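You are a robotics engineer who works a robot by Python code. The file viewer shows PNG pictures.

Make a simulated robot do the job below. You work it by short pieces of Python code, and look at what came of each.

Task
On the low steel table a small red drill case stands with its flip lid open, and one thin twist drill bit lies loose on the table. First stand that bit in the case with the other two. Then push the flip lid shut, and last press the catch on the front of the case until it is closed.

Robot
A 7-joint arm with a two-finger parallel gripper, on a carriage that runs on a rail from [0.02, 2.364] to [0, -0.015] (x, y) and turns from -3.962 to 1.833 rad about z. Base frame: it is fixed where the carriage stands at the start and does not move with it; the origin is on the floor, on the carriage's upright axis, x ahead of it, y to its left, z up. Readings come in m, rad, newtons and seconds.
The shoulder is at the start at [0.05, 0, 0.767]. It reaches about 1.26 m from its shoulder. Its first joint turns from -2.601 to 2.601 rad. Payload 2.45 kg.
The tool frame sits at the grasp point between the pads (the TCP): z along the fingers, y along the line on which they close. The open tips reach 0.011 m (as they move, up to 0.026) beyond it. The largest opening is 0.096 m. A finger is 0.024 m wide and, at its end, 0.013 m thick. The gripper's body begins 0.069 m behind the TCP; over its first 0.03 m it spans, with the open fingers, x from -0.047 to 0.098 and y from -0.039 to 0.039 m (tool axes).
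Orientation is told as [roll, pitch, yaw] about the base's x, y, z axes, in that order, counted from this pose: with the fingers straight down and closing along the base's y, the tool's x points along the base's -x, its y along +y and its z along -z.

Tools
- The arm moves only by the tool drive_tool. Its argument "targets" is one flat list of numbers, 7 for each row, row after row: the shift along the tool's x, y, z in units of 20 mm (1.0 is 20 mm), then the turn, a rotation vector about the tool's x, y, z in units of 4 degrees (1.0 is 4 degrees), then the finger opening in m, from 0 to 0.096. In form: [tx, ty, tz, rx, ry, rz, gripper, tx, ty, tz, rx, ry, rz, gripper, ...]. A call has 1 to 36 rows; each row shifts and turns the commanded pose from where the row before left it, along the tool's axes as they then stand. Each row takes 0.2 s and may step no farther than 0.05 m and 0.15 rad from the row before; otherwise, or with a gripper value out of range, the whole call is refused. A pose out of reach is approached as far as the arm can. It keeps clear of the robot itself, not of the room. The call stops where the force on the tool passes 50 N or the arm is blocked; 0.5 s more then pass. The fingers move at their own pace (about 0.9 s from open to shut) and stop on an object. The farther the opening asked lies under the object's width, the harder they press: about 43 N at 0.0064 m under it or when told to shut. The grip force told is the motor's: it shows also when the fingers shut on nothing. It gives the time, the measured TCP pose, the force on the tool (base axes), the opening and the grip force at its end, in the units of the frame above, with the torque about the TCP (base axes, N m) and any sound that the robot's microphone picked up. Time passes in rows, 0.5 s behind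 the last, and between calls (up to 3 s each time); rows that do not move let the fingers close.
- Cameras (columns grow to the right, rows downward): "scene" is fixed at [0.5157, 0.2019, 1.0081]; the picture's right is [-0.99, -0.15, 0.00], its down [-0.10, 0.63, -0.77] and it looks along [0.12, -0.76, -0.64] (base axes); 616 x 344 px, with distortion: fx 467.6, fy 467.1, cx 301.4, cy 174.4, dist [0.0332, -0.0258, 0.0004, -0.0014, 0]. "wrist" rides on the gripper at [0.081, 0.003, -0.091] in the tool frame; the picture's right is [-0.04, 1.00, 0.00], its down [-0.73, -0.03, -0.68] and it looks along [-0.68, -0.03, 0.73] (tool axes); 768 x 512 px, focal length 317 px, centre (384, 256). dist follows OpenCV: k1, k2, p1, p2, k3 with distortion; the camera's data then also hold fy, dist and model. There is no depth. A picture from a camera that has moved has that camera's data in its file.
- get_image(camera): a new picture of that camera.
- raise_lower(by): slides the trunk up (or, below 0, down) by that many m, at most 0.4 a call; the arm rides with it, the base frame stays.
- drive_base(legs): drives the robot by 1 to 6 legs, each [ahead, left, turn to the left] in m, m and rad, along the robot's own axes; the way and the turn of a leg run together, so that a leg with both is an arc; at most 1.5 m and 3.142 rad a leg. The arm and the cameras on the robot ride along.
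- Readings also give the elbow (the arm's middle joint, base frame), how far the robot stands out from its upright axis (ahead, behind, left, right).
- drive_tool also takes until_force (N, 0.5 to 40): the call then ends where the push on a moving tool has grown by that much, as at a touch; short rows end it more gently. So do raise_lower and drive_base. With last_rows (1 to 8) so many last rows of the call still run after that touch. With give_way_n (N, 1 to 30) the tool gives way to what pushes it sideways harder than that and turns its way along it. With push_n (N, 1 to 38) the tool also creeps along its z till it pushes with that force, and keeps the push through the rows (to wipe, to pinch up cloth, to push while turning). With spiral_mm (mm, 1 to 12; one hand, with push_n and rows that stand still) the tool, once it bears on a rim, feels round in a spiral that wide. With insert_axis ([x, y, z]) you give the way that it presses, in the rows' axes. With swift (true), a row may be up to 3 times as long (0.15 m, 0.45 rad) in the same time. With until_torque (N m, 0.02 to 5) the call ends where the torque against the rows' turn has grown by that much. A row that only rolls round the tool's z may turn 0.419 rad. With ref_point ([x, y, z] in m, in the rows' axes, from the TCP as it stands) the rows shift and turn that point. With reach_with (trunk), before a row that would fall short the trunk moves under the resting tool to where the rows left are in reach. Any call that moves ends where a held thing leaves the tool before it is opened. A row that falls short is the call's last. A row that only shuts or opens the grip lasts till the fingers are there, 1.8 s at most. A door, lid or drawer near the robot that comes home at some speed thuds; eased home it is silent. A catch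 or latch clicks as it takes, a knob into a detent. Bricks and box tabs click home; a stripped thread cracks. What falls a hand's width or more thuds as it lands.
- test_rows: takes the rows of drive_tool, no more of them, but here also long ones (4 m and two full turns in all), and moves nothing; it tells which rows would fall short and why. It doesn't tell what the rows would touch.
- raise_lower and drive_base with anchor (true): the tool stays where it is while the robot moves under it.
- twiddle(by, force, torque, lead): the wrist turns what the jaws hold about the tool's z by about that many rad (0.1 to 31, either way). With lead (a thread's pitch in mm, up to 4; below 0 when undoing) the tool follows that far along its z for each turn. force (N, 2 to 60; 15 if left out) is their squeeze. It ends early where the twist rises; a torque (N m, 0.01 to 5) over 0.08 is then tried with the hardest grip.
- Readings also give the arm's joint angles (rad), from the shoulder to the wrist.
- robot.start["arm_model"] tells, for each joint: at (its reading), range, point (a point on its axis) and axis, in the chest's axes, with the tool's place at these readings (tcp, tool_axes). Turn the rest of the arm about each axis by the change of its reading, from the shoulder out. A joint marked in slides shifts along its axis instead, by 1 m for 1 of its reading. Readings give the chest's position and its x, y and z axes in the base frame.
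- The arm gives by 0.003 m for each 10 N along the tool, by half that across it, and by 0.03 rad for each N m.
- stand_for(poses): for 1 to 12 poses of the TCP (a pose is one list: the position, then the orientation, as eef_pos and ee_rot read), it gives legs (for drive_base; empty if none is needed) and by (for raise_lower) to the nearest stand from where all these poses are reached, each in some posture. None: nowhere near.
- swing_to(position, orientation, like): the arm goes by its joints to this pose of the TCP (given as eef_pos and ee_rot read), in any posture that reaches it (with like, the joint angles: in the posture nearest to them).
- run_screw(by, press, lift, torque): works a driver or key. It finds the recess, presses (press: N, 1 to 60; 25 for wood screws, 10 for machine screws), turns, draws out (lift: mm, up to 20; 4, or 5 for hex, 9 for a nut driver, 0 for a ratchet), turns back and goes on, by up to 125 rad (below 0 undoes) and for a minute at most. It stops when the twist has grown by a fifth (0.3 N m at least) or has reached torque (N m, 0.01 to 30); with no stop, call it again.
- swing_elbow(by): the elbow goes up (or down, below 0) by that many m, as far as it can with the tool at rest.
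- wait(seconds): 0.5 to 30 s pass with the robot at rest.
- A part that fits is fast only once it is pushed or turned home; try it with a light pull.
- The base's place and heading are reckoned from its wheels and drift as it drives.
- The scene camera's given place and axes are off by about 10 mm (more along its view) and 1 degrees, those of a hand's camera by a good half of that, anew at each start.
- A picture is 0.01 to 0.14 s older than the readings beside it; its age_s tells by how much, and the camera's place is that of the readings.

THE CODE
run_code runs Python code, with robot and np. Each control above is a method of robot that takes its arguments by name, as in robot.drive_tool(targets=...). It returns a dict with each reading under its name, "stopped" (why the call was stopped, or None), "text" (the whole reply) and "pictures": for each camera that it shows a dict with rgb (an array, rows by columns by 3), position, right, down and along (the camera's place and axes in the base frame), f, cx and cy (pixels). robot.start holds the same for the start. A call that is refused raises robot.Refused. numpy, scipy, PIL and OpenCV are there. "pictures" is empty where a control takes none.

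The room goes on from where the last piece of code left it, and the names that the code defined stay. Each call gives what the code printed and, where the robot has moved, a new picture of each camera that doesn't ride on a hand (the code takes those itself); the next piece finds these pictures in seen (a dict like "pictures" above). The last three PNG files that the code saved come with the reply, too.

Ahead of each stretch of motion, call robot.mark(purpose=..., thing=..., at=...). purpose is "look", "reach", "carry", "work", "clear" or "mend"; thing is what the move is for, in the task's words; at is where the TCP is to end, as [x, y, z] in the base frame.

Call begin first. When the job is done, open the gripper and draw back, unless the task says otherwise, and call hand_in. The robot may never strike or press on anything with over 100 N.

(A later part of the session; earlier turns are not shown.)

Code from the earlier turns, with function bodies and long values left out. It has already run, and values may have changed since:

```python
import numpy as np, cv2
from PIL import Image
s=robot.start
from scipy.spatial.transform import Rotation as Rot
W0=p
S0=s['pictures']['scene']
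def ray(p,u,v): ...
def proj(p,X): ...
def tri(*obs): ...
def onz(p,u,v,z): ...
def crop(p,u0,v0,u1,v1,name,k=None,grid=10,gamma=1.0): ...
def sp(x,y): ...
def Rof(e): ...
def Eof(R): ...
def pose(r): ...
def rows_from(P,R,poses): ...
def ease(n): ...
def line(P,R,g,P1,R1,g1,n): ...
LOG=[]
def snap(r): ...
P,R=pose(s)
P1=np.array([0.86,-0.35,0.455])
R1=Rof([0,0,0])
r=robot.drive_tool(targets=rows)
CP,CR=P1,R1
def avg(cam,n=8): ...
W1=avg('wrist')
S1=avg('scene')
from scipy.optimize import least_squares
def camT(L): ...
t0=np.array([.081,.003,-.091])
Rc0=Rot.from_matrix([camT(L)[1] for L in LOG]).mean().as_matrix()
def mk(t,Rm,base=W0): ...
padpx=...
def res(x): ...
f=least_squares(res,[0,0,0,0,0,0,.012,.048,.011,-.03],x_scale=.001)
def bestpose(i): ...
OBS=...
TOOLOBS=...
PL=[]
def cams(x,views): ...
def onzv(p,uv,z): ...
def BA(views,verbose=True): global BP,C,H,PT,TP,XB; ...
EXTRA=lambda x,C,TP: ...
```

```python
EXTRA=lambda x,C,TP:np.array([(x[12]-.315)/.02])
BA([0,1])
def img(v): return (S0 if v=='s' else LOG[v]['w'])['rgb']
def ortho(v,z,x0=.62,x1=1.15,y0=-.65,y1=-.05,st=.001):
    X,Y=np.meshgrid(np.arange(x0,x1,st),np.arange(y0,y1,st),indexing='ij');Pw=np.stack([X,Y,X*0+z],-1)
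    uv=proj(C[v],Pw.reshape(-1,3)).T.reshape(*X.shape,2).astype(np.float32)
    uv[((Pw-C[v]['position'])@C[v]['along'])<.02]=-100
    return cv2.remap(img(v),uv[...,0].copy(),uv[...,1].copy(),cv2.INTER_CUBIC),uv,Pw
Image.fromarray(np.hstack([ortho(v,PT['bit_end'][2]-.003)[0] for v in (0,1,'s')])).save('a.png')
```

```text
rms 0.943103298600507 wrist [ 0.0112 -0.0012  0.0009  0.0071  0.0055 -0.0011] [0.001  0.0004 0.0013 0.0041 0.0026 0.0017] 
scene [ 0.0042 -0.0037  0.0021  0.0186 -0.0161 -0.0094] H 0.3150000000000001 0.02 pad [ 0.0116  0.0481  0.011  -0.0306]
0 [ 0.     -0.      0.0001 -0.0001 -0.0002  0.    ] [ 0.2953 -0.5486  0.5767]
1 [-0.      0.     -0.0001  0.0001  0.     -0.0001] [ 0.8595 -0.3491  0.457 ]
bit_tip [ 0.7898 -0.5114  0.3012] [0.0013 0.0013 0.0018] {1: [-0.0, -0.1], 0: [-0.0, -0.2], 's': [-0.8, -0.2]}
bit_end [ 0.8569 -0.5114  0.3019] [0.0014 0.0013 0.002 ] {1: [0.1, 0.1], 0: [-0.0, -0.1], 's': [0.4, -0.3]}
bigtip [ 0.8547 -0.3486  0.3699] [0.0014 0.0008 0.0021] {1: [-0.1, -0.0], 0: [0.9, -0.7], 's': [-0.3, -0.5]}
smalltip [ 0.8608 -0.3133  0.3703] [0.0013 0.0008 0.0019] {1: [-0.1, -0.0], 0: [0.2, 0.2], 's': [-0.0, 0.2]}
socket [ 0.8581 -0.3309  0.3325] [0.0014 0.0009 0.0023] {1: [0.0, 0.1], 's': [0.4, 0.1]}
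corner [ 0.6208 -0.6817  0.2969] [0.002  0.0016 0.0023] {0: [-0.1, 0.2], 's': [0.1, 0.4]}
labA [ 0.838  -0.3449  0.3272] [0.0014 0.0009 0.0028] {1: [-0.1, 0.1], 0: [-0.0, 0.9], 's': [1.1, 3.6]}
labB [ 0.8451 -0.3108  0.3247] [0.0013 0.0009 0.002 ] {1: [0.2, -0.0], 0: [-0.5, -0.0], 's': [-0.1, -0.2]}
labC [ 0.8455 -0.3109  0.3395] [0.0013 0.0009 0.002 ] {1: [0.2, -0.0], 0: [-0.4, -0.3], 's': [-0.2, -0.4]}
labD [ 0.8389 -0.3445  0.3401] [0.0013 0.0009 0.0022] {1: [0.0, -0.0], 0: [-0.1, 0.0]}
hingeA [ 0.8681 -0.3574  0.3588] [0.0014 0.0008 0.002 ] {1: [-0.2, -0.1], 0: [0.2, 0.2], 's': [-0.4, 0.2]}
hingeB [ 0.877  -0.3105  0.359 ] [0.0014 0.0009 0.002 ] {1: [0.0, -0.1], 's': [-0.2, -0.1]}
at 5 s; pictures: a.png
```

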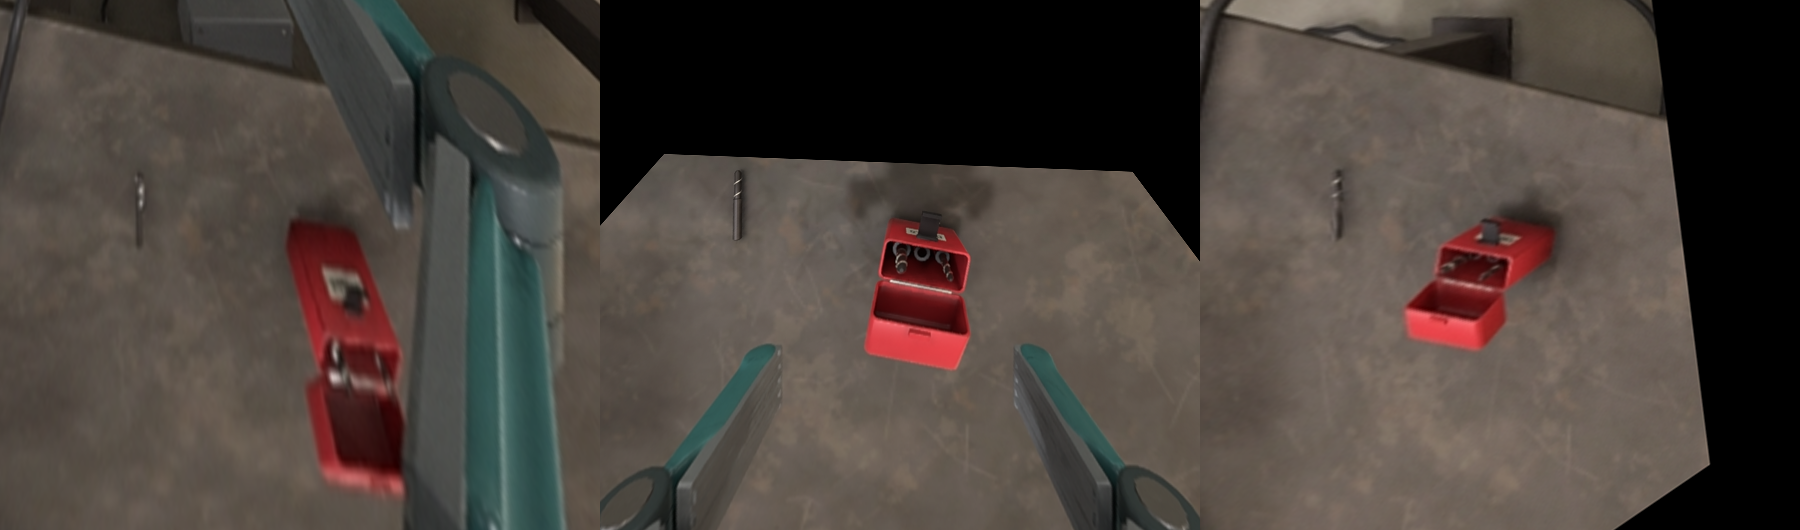

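```python
del OBS['labA']['s']
def validmask(v):
    a=cv2.GaussianBlur(img(v).astype(np.float32),(0,0),1.2);R_,G,B=a[...,0],a[...,1],a[...,2]
    m=(R_>G*1.02)&(R_<G*1.35)&(G>55)
    if v!='s':
        m[425:]=False
        mm=np.zeros(m.shape,np.uint8)
        for poly in FMASK.get(v,[]): cv2.fillPoly(mm,[np.array(poly)],1)
        m&=mm==0
    return m
OPENM=[[(240,230),(280,230),(295,280),(262,365),(315,440),(240,460),(162,345)],[(545,225),(500,225),(488,275),(522,360),(470,440),(540,460),(626,335)]]
FMASK={0:OPENM,1:OPENM}
def match(a,b,st=.001,hw=16,sr=5,thr=.75,box=(.62,1.25,-.68,-.0),sig=1.2):
    out=[];I=[]
    for v in (a,b):
        im,uv,Pw=ortho(v,H,*box,st);g=im.astype(np.float32).mean(-1)
        g=cv2.GaussianBlur(g,(0,0),sig)-cv2.GaussianBlur(g,(0,0),sig*4)
        m=cv2.remap(validmask(v).astype(np.uint8),uv[...,0].copy(),uv[...,1].copy(),cv2.INTER_NEAREST)
        m[(abs(Pw[...,1]+.511)<.016)&(abs(Pw[...,0]-.825)<.055)]=0
        m[Pw[...,0]<.645+(Pw[...,1]+.68)*.23]=0
        I.append((g,cv2.erode(m,np.ones((7,7),np.uint8))))
    ua=[];ub=[];e=hw+sr
    for i in range(e,Pw.shape[0]-e-1,hw+4):
        for j in range(e,Pw.shape[1]-e-1,hw+4):
            if min(m[i-hw:i+hw+1,j-hw:j+hw+1].mean() for g,m in I)<.97: continue
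            c=cv2.matchTemplate(I[1][0][i-e:i+e+1,j-e:j+e+1],I[0][0][i-hw:i+hw+1,j-hw:j+hw+1],cv2.TM_CCOEFF_NORMED)
            k,l=np.unravel_index(c.argmax(),c.shape)
            if c.max()<thr or k in(0,2*sr) or l in(0,2*sr): continue
            dk=.5*(c[k-1,l]-c[k+1,l])/(c[k-1,l]-2*c[k,l]+c[k+1,l]);dl=.5*(c[k,l-1]-c[k,l+1])/(c[k,l-1]-2*c[k,l]+c[k,l+1])
            ua.append(proj(C[a],Pw[i,j]));ub.append(proj(C[b],Pw[i,j]+st*np.array([k+dk-sr,l+dl-sr,0])))
    print(a,b,len(ua));return (a,np.array(ua),b,np.array(ub))
H=.2985
PL=[m for m in (match(1,'s'),match(1,0,thr=.65,sig=2),match('s',0,thr=.65,sig=2)) if len(m[1])]
BA([0,1])
for a,ua,b,ub in PL: print(a,b,np.median(abs(proj(C[b],onzv(C[a],ua,H)).T-ub),0))
```

```text
1 s 184
1 0 171
s 0 251
rms 0.4260777262013792 wrist [ 0.0121 -0.0012 -0.0007  0.0072  0.0068 -0.0006] [0.0007 0.0003 0.0009 0.0011 0.0012 0.0015] 
scene [ 0.0055 -0.0028 -0.0012  0.015  -0.0162 -0.011 ] H 0.298647774613665 0.0010132205703480832 pad [ 0.0117  0.0485  0.0108 -0.0314]
0 [ 0.0001 -0.      0.0002 -0.0005  0.0001 -0.    ] [ 0.2954 -0.5486  0.5768]
1 [-0.0001  0.     -0.0001  0.0004 -0.0002 -0.    ] [ 0.8594 -0.3491  0.4569]
bit_tip [ 0.7885 -0.5117  0.302 ] [0.001  0.0009 0.0014] {1: [-0.0, -0.1], 0: [-0.0, -0.1], 's': [-0.4, -0.1]}
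bit_end [ 0.8558 -0.5118  0.3026] [0.0011 0.001  0.0015] {1: [0.1, 0.1], 0: [-0.0, -0.0], 's': [0.7, -0.1]}
bigtip [ 0.8539 -0.3486  0.3705] [0.0012 0.0006 0.0015] {1: [-0.1, 0.0], 0: [1.1, -0.6], 's': [-0.2, -0.3]}
smalltip [ 0.86   -0.3131  0.371 ] [0.0011 0.0007 0.0014] {1: [-0.2, -0.0], 0: [0.4, 0.3], 's': [0.0, 0.4]}
socket [ 0.857  -0.3308  0.3337] [0.0012 0.0007 0.0018] {1: [0.0, 0.2], 's': [0.6, 0.2]}
corner [ 0.6206 -0.6824  0.2971] [0.0016 0.0012 0.0018] {0: [-0.2, 0.3], 's': [0.2, 0.5]}
labA [ 0.8377 -0.3447  0.3254] [0.0011 0.0007 0.0017] {1: [0.0, -0.0], 0: [-0.1, 0.0]}
labB [ 0.8441 -0.3107  0.3255] [0.0011 0.0007 0.0014] {1: [0.1, 0.0], 0: [-0.3, 0.1], 's': [0.1, 0.1]}
labC [ 0.8446 -0.3108  0.3402] [0.0011 0.0007 0.0013] {1: [0.1, 0.0], 0: [-0.2, -0.2], 's': [0.0, -0.2]}
labD [ 0.8381 -0.3445  0.3405] [0.0011 0.0006 0.0016] {1: [-0.0, 0.0], 0: [0.0, -0.0]}
hingeA [ 0.8673 -0.3575  0.3593] [0.0012 0.0007 0.0014] {1: [-0.2, -0.1], 0: [0.3, 0.3], 's': [-0.3, 0.3]}
hingeB [ 0.876  -0.3104  0.36  ] [0.0012 0.0007 0.0015] {1: [0.0, -0.0], 's': [-0.1, -0.1]}
1 s [0.0884 0.0446]
1 0 [0.1516 0.1038]
s 0 [0.1823 0.1269]
at 5 s; pictures: none, as the robot has not moved
```

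```python
from math import comb
def bez(pts,R,g,R1,g1,n):
    pts=np.array(pts,float);m=len(pts)-1;rv=Rot.from_matrix(R.T@R1).as_rotvec()
    return [(sum(comb(m,i)*t**i*(1-t)**(m-i)*pts[i] for i in range(m+1)),R@Rot.from_rotvec(rv*t).as_matrix(),g+(g1-g)*t) for t in ease(n)]
def snap(r):
    w=avg('wrist');sc=avg('scene',3)
    LOG.append(dict(r={k:v for k,v in r.items() if k!='pictures'},w=w,s=sc,cmd=(CP.copy(),CR.copy())));i=len(LOG)-1
    print('LOG',i,r['stopped']);print('\n'.join(l for l in r['text'].split('\n') if not l.startswith(('chest','stands','robot x','trunk'))))
    P,R=bestpose(i);print('cmd',CP,'meas-cmd',P-CP,Rot.from_matrix(R@CR.T).as_rotvec());return w,sc
def go(poses,**kw):
    global CP,CR,CG
    r=robot.drive_tool(targets=rows_from(CP,CR,poses),**kw);CP,CR,CG=poses[-1];return r
CP=CP+[0,.0008,.0013];CR=Rof([-.0003,0,0]);CG=.096
LOG[1]['cmd']=(CP.copy(),CR.copy())
Rp=Rof([0,0,0]);Pp=np.array([.7908,-.5117,.343])
def Rins(psi):
    z=np.array([np.cos(psi),np.sin(psi),0]);x=np.array([0,0,1.]);return np.array([x,np.cross(z,x),z]).T
Ri=Rins(np.radians(50));Pi=np.array([.857,-.331,.385])-.023*Ri[:,2]
print(robot.test_rows(targets=rows_from(CP,CR,[(Pp,Rp,.02),(Pp-[0,0,.02],Rp,.02),(Pp+[0,0,.06],Rp,.02),(Pi+[0,0,.07],Ri,.02),(Pi,Ri,.02)]))['text'])
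robot.mark(purpose='reach',thing='loose twist drill bit',at=[.7908,-.5117,.3255])
r=go(bez([CP,[.7908,-.5117,.456],Pp],CR,CG,Rp,.024,12))
w,sc=snap(r)
Image.fromarray(w['rgb']).save('a.png')
crop(w,310,150,460,300,'b.png',gamma=.7)
```

```text
every row is in reach
noise 3.5305328833775813
noise 0.537493859610838
LOG 2 None
clock: 7.8
eef_pos: [0.7906, -0.5122, 0.3425]
ee_rot: [-0.001, -0.002, 0.001]
ft_force: [-0.2, 0.0, -0.4]
torque: [-0.02, -0.03, 0.04]
opening: 0.0228
gripper_force: 0.0
joint angles: [0.606, 1.344, 0.232, 0.232, 0.0, -1.34, -0.606]
elbow: [0.7113, -0.4577, 0.5808]
joints allow a turn about the tool's z of: [3.491, -2.269]
cmd [ 0.7908 -0.5117  0.343 ] meas-cmd [-0.0003 -0.0008 -0.0003] [-0.0011 -0.0025  0.0002]
b.png u0,v0,k 310 150 7
at 8 s; pictures: scene, a.png, b.png
```

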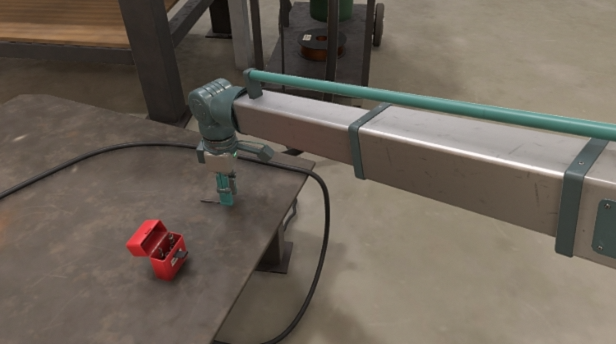

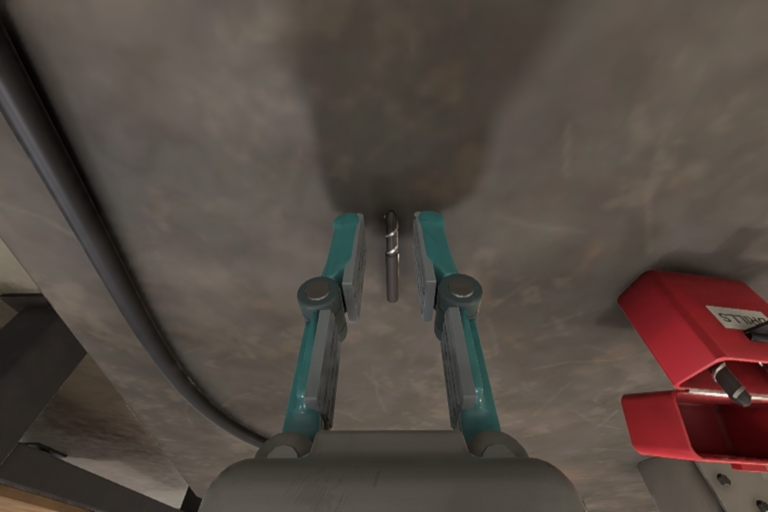

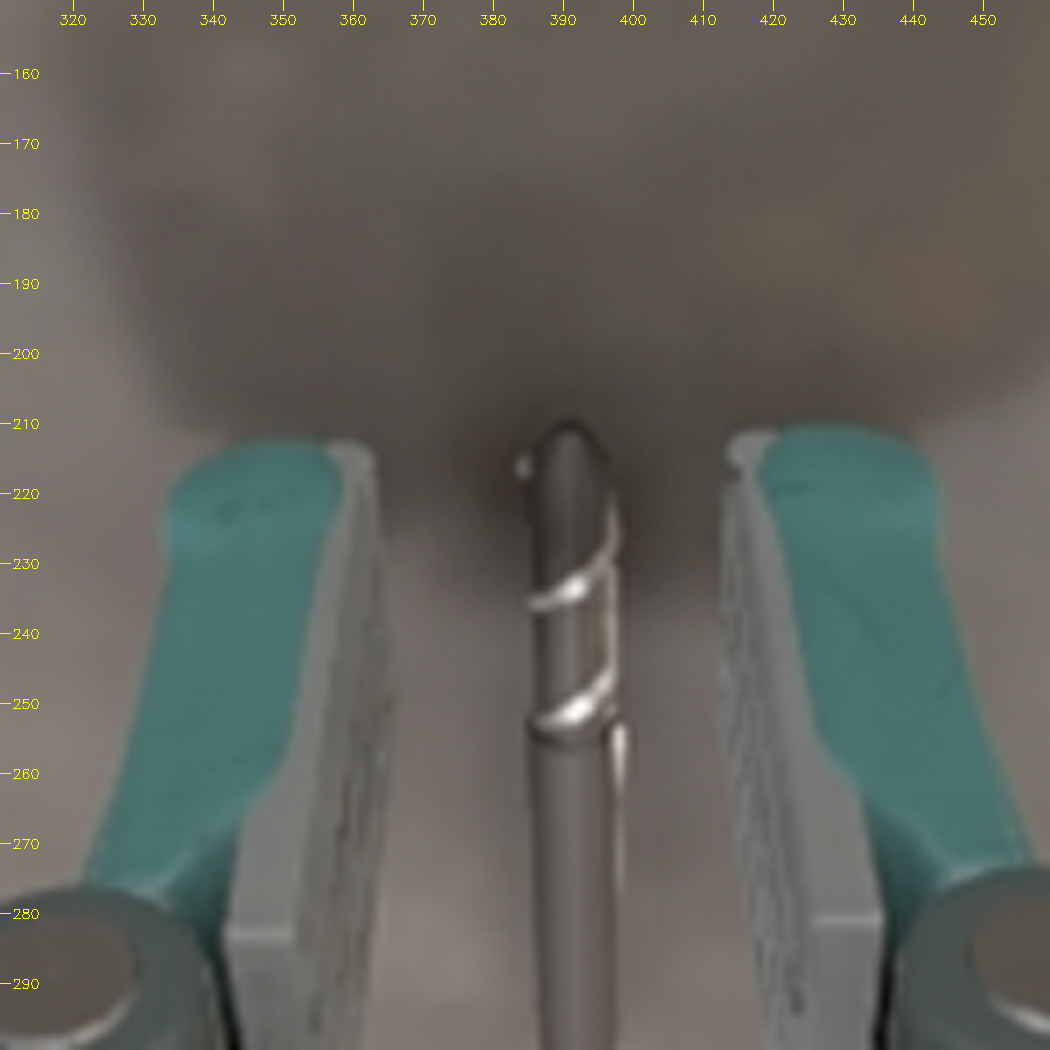

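```python
FMASK[2]=[[(328,205),(450,205),(488,295),(505,430),(540,460),(240,460),(280,430),(292,295)]]
OBS['bit_tip'][2]=(391,211)
BA([0,1,2],False)
PL+=[m for m in (match(2,1,st=.0007),match(2,'s')) if len(m[1])]
BA([0,1,2])
for n in PT: print(n,proj(C[2],PT[n]))
crop(w,350,260,430,330,'a.png',gamma=.7)
crop(w,610,260,768,480,'b.png',gamma=.7)
def onx(c,u,v,x):
    o,d=ray(c,u,v);return o+d*(x-o[0])/d[0]
for uv in [(362.5,212.8),(413.5,211.3),(351.5,283),(425.8,281)]: print(onx(C['t'],*uv,XB[-4]))
```

```text
2 1 96
2 s 53
rms 0.4573784313058504 wrist [ 0.0122 -0.0011 -0.001   0.0075  0.0073 -0.0001] [0.0007 0.0003 0.0009 0.0008 0.0009 0.0014] 
scene [ 0.0062 -0.0026 -0.0018  0.0144 -0.0158 -0.0118] H 0.29857377524411594 0.000957569895815787 pad [ 0.0117  0.0486  0.0108 -0.0315]
0 [-0.     -0.      0.0001 -0.0003  0.      0.    ] [ 0.2953 -0.5487  0.5768]
1 [-0.0002 -0.0002 -0.0004  0.0006 -0.0001 -0.0001] [ 0.8594 -0.3493  0.4567]
2 [ 0.0002  0.0002  0.0002 -0.0003  0.      0.    ] [ 0.7907 -0.5122  0.3429]
bit_tip [ 0.7879 -0.5113  0.3026] [0.0009 0.0005 0.001 ] {1: [0.2, -0.3], 0: [0.3, 0.1], 's': [-0.4, -0.1], 2: [-0.2, 0.1]}
bit_end [ 0.8555 -0.5121  0.3025] [0.001  0.0009 0.0014] {1: [0.1, 0.1], 0: [-0.0, -0.0], 's': [0.7, -0.1]}
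bigtip [ 0.8536 -0.3488  0.3704] [0.0011 0.0006 0.0015] {1: [-0.1, 0.0], 0: [1.1, -0.7], 's': [-0.2, -0.3]}
smalltip [ 0.8598 -0.3133  0.3709] [0.0011 0.0006 0.0013] {1: [-0.2, -0.0], 0: [0.4, 0.3], 's': [0.1, 0.4]}
socket [ 0.8568 -0.331   0.3336] [0.0011 0.0006 0.0017] {1: [0.0, 0.2], 's': [0.6, 0.2]}
corner [ 0.6203 -0.6826  0.2971] [0.0015 0.0012 0.0018] {0: [-0.2, 0.3], 's': [0.2, 0.5]}
labA [ 0.8374 -0.3449  0.3254] [0.001  0.0006 0.0016] {1: [0.0, -0.0], 0: [-0.1, 0.0]}
labB [ 0.8438 -0.3109  0.3255] [0.001  0.0006 0.0013] {1: [0.1, 0.0], 0: [-0.3, 0.1], 's': [0.2, 0.1]}
labC [ 0.8443 -0.311   0.3401] [0.001  0.0006 0.0013] {1: [0.1, 0.0], 0: [-0.2, -0.2], 's': [0.0, -0.2]}
labD [ 0.8378 -0.3447  0.3404] [0.001  0.0006 0.0016] {1: [-0.0, 0.0], 0: [0.0, -0.0]}
hingeA [ 0.8671 -0.3577  0.3592] [0.0011 0.0006 0.0014] {1: [-0.2, -0.1], 0: [0.3, 0.2], 's': [-0.2, 0.3]}
hingeB [ 0.8758 -0.3106  0.3599] [0.0011 0.0006 0.0015] {1: [0.0, -0.0], 's': [-0.1, -0.0]}
bit_tip [390.777  211.1034]
bit_end [391.9878 298.229 ]
bigtip [743.8746 402.4792]
smalltip [812.7669 408.5936]
socket [718.1874 337.3854]
corner [-613.451 -581.51 ]
labA [703.8804 304.1103]
labB [760.8172 310.6735]
labC [784.6978 334.3163]
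labD [725.9443 328.2144]
hingeA [689.6875 391.6572]
hingeB [771.5704 399.7541]
a.png u0,v0,k 350 260 15
b.png u0,v0,k 610 260 5
[ 0.0117 -0.0117  0.0266]
[0.0117 0.0113 0.0267]
[ 0.0117 -0.0131 -0.0163]
[ 0.0117  0.0129 -0.0161]
at 8 s; pictures: a.png, b.png
```

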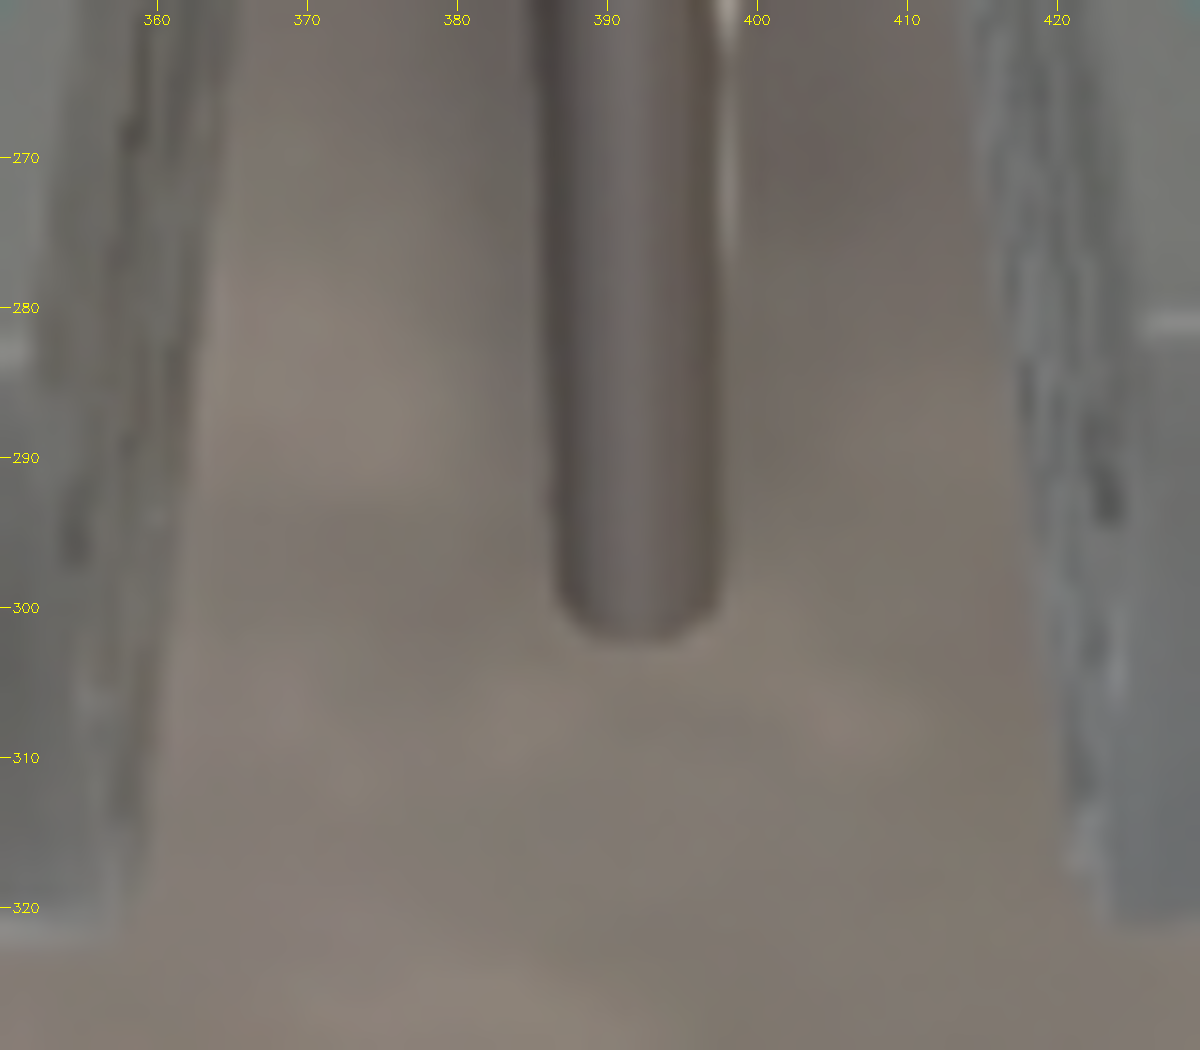

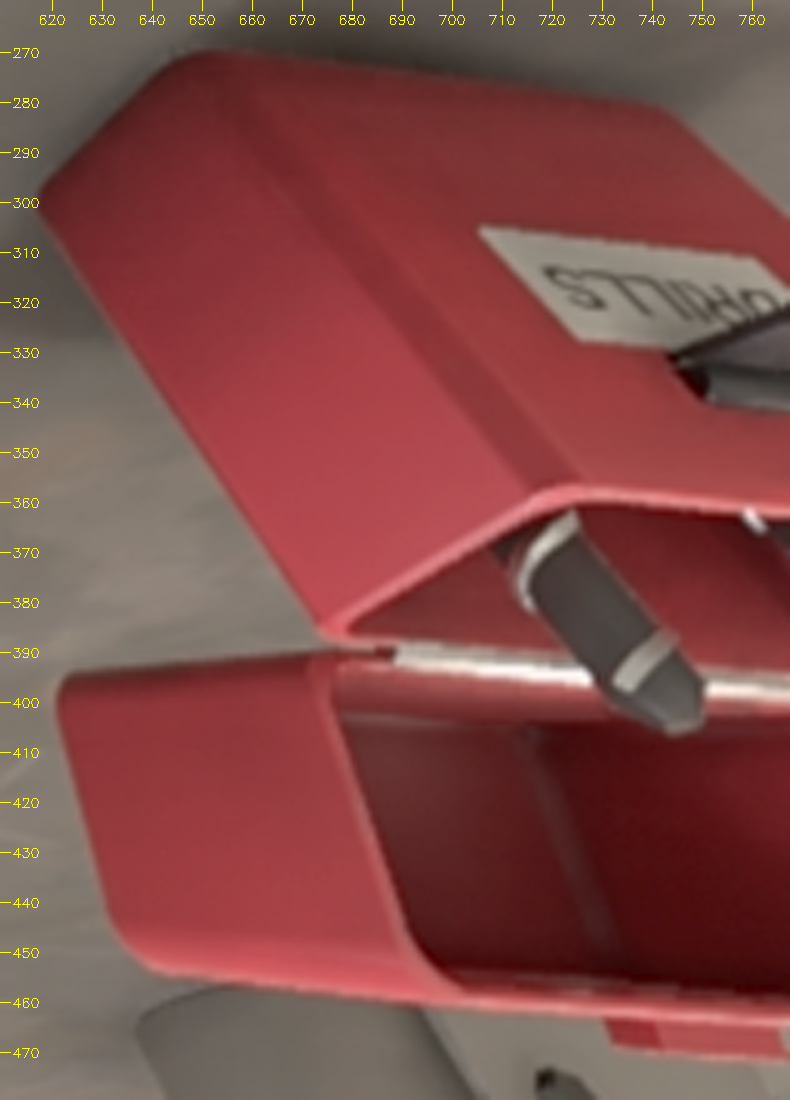

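```python
OBS['bit_end'][2]=(392,298.3);OBS['bigtip'][2]=(746,404.5);OBS['labA'][2]=(704.8,304.8);OBS['labB'][2]=(761,311);OBS['labD'][2]=(725.6,327.8);OBS['hingeA'][2]=(688.6,390.8)
BA([0,1,2],False);print(H,PT['bit_tip'],PT['bit_end'],TP[2][0])
d=PT['bit_end']-PT['bit_tip'];yaw=np.arctan2(d[1],d[0]);print(yaw)
Pg=np.array([PT['bit_tip'][0]+.015-.0117,PT['bit_tip'][1]+.0003,H+.0272]);Rg=Rof([.001,.002,yaw])
robot.mark(purpose='reach',thing='loose twist drill bit',at=Pg.tolist())
r=go(line(CP,CR,CG,Pg,Rg,.02,4)+[(Pg,Rg,.02),(Pg,Rg,0.)])
w,sc=snap(r)
crop(w,330,190,450,320,'b.png',gamma=.6)
```

```text
0.2985620718168297 [ 0.7879 -0.5113  0.3026] [ 0.8555 -0.512   0.3026] [ 0.7907 -0.5122  0.3429]
-0.010796012080962628
noise 4.2709821161442125
noise 0.5374191864556376
LOG 3 None
clock: 9.8
eef_pos: [0.7904, -0.512, 0.3266]
ee_rot: [-0.002, -0.001, -0.008]
ft_force: [1.0, 0.6, 1.0]
mean force: [0.09, 0.29, 1.36]
torque: [0.01, -0.02, -0.01]
opening: 0.0058
gripper_force: 41.7
joint angles: [0.604, 1.326, 0.234, 0.234, 0.0, -1.323, -0.597]
elbow: [0.7083, -0.4549, 0.5634]
joints allow a turn about the tool's z of: [3.491, -2.269]
cmd [ 0.7912 -0.511   0.3258] meas-cmd [-0.0006 -0.0008  0.0007] [-0.0029 -0.0042  0.0017]
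b.png u0,v0,k 330 190 8
at 10 s; pictures: scene, b.png
```

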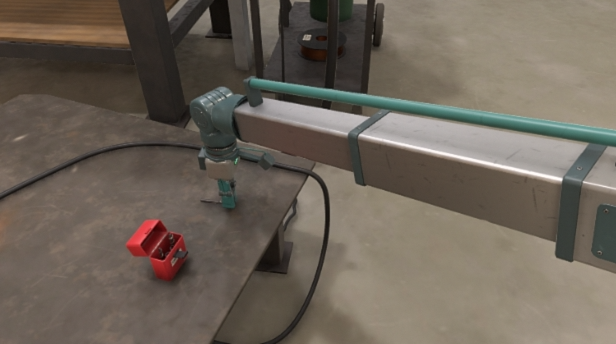

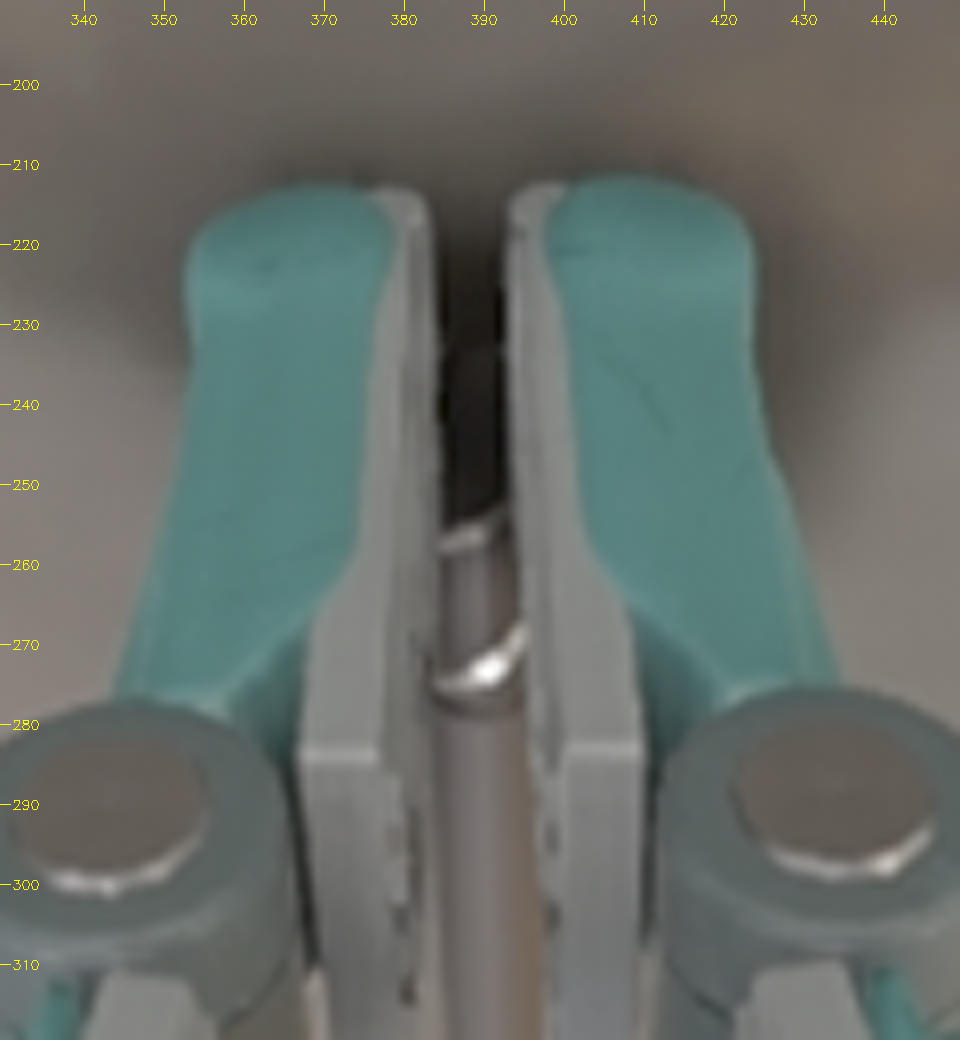

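```python
crop(w,355,245,425,345,'a.png',gamma=.7)
FMASK[3]=FMASK[2]
BA([0,1,2,3],False)
PL+=[m for m in (match(3,2,st=.0005,hw=24,box=(.65,.95,-.66,-.3)),match(3,1,st=.0007)) if len(m[1])]
BA([0,1,2,3],False);print(H,TP[3][0],Eof(TP[3][1]))
for n in('bit_tip','bit_end'): print(n,TP[3][1].T@(PT[n]-TP[3][0]),proj(C[3],PT[n]))
AM=s['arm_model']
def fk(q):
    T=np.eye(4);pts=[]
    for i in range(7):
        a=np.array(AM['axis'][i]);a/=np.linalg.norm(a);p_=np.array(AM['point'][i]);d=q[i]-AM['at'][i];M=np.eye(4)
        pts.append((T@np.r_[p_,1])[:3]+[0,0,.767])
        if AM['slides'][i]: M[:3,3]=a*d
        else: M[:3,:3]=Rot.from_rotvec(a*d).as_matrix();M[:3,3]=p_-M[:3,:3]@p_
        T=T@M
    return (T@np.r_[AM['tcp'],1])[:3]+[0,0,.767],T[:3,:3]@np.array(AM['tool_axes']).T,pts
def ik(P,R,q0):
    def e(q):
        p_,R_,_=fk(q);return np.r_[p_-P,.3*Rot.from_matrix(R_@R.T).as_rotvec(),q[2]-q[3]]
    return least_squares(e,q0).x
for i in range(4): p_,R_,_=fk(LOG[i]['r']['joint angles']);print(p_-TP[i][0],Eof(R_)-Eof(TP[i][1]))
BE=TP[3][1].T@(PT['bit_end']-TP[3][0]);BE[1]=0
Pa=np.r_[PT['socket'][:2],.378]-Ri@BE
n=22;tt=ease(n);path=bez([CP,CP+[0,0,.14],Pa+[0,0,.07],Pa],CR,0,Ri,0,n)
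rv=Rot.from_matrix(CR.T@Ri).as_rotvec()
u=np.clip((np.arange(1,n+1)-2)/(n-3),0,1)
def trap(u,a=.2):
    v=1/(1-a);return np.where(u<a,v*u*u/2/a,np.where(u>1-a,1-v*(1-u)**2/2/a,v*(u-a/2)))
n=26;path=bez([CP,CP+[0,0,.14],Pa+[0,0,.07],Pa],CR,0,Ri,0,n);u=trap(np.clip((np.arange(1,n+1)-3)/(n-4),0,1))
path=[(p_,CR@Rot.from_rotvec(rv*k).as_matrix(),0.) for (p_,_,_),k in zip(path,u)]
q=np.array(r['joint angles'])
for p_,R_,_ in path:
    q=ik(p_,R_,q);print(p_,p_+R_@BE,np.round(q,2),fk(q)[2][5])
print(robot.test_rows(targets=rows_from(CP,CR,path))['text'])
```

```text
a.png u0,v0,k 355 245 11
3 2 171
3 1 70
0.2985715350954595 [ 0.7904 -0.5114  0.3263] [-0.0008 -0.0029 -0.0086]
bit_tip [ 0.0024 -0.0001  0.0237] [388.6244 232.5391]
bit_end [-0.0652 -0.0003  0.0239] [391.4004 320.0104]
[ 0.0003 -0.0027 -0.0003] [-0.0002  0.0004  0.0011]
[-0.0007  0.0005 -0.0007] [-0.0005  0.0015  0.0016]
[-0.0001 -0.0008 -0.0003] [-0.0004 -0.0011  0.0002]
[ 0.0012 -0.0003 -0.0007] [-0.0009  0.0003  0.0017]
[ 0.7912 -0.511   0.3276] [ 0.8564 -0.5117  0.3035] [ 0.6   1.33  0.23  0.23 -0.   -1.33 -0.59] [ 0.7916 -0.5112  0.5442]
[ 0.7913 -0.5109  0.3328] [ 0.8564 -0.5116  0.3087] [ 0.6   1.33  0.23  0.23 -0.   -1.34 -0.59] [ 0.7916 -0.5111  0.5494]
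[ 0.7914 -0.5104  0.3409] [ 0.8566 -0.511   0.3168] [ 0.6   1.34  0.23  0.23 -0.   -1.34 -0.59] [ 0.7918 -0.5106  0.5575]
[ 0.7918 -0.5091  0.3514] [ 0.8568 -0.5103  0.327 ] [ 0.6   1.35  0.23  0.23  0.01 -1.37 -0.58] [ 0.7932 -0.5117  0.568 ]
[ 0.7926 -0.5068  0.3638] [ 0.8571 -0.5092  0.3383] [ 0.61  1.37  0.23  0.23  0.03 -1.41 -0.55] [ 0.7971 -0.5166  0.5801]
[ 0.7937 -0.503   0.3774] [ 0.8574 -0.5075  0.3502] [ 0.61  1.38  0.24  0.24  0.06 -1.48 -0.51] [ 0.8028 -0.525   0.5927]
[ 0.7955 -0.4974  0.3917] [ 0.8577 -0.5045  0.3618] [ 0.62  1.4   0.24  0.24  0.11 -1.56 -0.44] [ 0.8098 -0.5368  0.6042]
[ 0.7978 -0.49    0.4061] [ 0.8578 -0.4999  0.3727] [ 0.62  1.41  0.25  0.25  0.18 -1.65 -0.35] [ 0.8165 -0.551   0.6131]
[ 0.8007 -0.4808  0.4201] [ 0.8581 -0.493   0.3831] [ 0.63  1.42  0.25  0.25  0.26 -1.73 -0.25] [ 0.8215 -0.5633  0.6193]
[ 0.8041 -0.4698  0.4332] [ 0.8585 -0.4836  0.3924] [ 0.64  1.42  0.26  0.26  0.34 -1.8  -0.14] [ 0.8246 -0.5731  0.6225]
[ 0.8079 -0.4575  0.445 ] [ 0.8591 -0.4723  0.4004] [ 0.64  1.42  0.26  0.26  0.44 -1.86 -0.02] [ 0.8257 -0.5804  0.6224]
[ 0.8121 -0.4441  0.4551] [ 0.8597 -0.4592  0.4069] [ 0.65  1.42  0.26  0.26  0.54 -1.9   0.1 ] [ 0.8248 -0.585   0.6191]
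[ 0.8164 -0.4302  0.4632] [ 0.8604 -0.4449  0.4115] [ 0.65  1.41  0.26  0.26  0.64 -1.92  0.22] [ 0.8217 -0.5872  0.6124]
[ 0.8207 -0.4164  0.4693] [ 0.861  -0.4299  0.4144] [ 0.65  1.4   0.26  0.26  0.75 -1.93  0.35] [ 0.8165 -0.587   0.6026]
[ 0.8249 -0.403   0.4732] [ 0.8614 -0.4148  0.4153] [ 0.66  1.39  0.26  0.26  0.86 -1.93  0.47] [ 0.8092 -0.5848  0.5899]
[ 0.8288 -0.3906  0.475 ] [ 0.8616 -0.4     0.4146] [ 0.66  1.37  0.25  0.25  0.97 -1.91  0.59] [ 0.8    -0.5808  0.5747]
[ 0.8322 -0.3797  0.4748] [ 0.8615 -0.3861  0.4123] [ 0.66  1.35  0.25  0.25  1.07 -1.88  0.7 ] [ 0.7888 -0.5752  0.5575]
[ 0.835  -0.3705  0.4729] [ 0.8611 -0.3734  0.4086] [ 0.66  1.33  0.24  0.24  1.17 -1.84  0.81] [ 0.776  -0.5682  0.5388]
[ 0.8374 -0.3631  0.4696] [ 0.8604 -0.3621  0.4041] [ 0.67  1.3   0.24  0.24  1.26 -1.79  0.9 ] [ 0.7619 -0.5599  0.5194]
[ 0.8391 -0.3575  0.4652] [ 0.8595 -0.3523  0.399 ] [ 0.67  1.28  0.23  0.23  1.35 -1.73  0.99] [ 0.7467 -0.5504  0.4999]
[ 0.8403 -0.3537  0.4602] [ 0.8585 -0.3441  0.3939] [ 0.67  1.25  0.23  0.23  1.43 -1.67  1.07] [ 0.7312 -0.5396  0.4813]
[ 0.841  -0.3514  0.4551] [ 0.8578 -0.338   0.3891] [ 0.67  1.23  0.22  0.22  1.5  -1.62  1.13] [ 0.7185 -0.5296  0.4663]
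[ 0.8414 -0.3501  0.4504] [ 0.8573 -0.334   0.3848] [ 0.67  1.22  0.22  0.22  1.55 -1.58  1.17] [ 0.7095 -0.5219  0.4552]
[ 0.8415 -0.3496  0.4466] [ 0.857  -0.3319  0.3813] [ 0.67  1.21  0.22  0.22  1.57 -1.55  1.19] [ 0.7041 -0.517   0.4478]
[ 0.8416 -0.3495  0.4441] [ 0.857  -0.3312  0.3789] [ 0.67  1.2   0.22  0.22  1.58 -1.54  1.2 ] [ 0.7023 -0.5154  0.4442]
[ 0.8416 -0.3495  0.4432] [ 0.857  -0.3312  0.378 ] [ 0.67  1.2   0.22  0.22  1.58 -1.54  1.2 ] [ 0.7023 -0.5154  0.4433]
every row is in reach
at 10 s; pictures: scene, a.png
```

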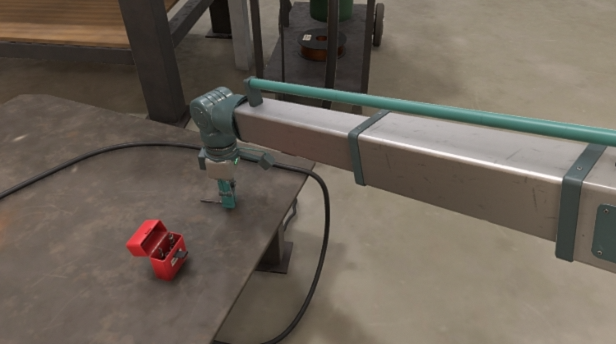

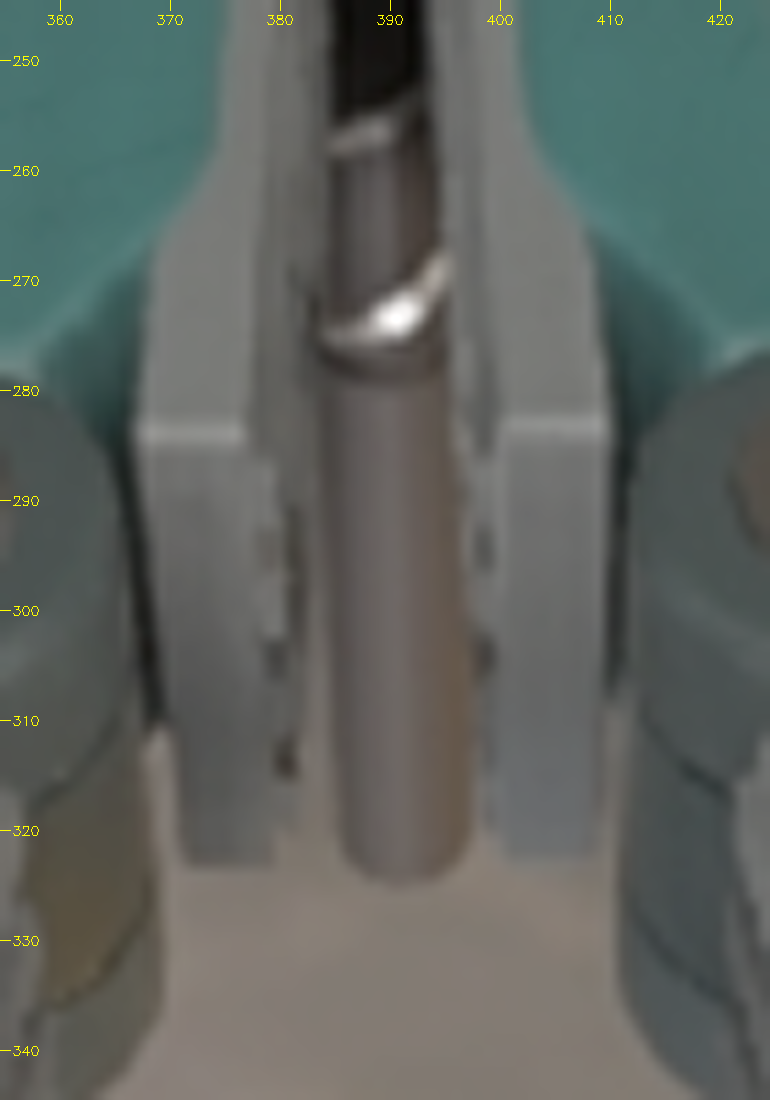

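```python
robot.mark(purpose='carry',thing='twist drill bit to the empty socket in the case',at=Pa.tolist())
r=go(path)
w,sc=snap(r)
Image.fromarray(w['rgb']).save('a.png')
crop(w,320,250,470,420,'b.png',gamma=.7)
crop(sc,115,170,235,290,'c.png',gamma=.7)
```

```text
noise 5.199060460925232
noise 0.5390205873553983
LOG 4 None
clock: 15.4
eef_pos: [0.8411, -0.3505, 0.443]
ee_rot: [1.365, 1.568, -0.906]
ft_force: [0.0, 0.7, -0.7]
torque: [0.01, -0.04, -0.02]
opening: 0.0058
gripper_force: 41.7
joint angles: [0.67, 1.199, 0.216, 0.216, 1.581, -1.543, 1.197]
elbow: [0.6282, -0.4574, 0.4803]
joints allow a turn about the tool's z of: [1.745, -4.189]
cmd [ 0.8416 -0.3495  0.4432] meas-cmd [ 0.0001 -0.0012 -0.0001] [-0.0018 -0.0003 -0.0018]
b.png u0,v0,k 320 250 6
c.png u0,v0,k 115 170 9
at 15 s; pictures: scene, a.png, b.png, c.png
```

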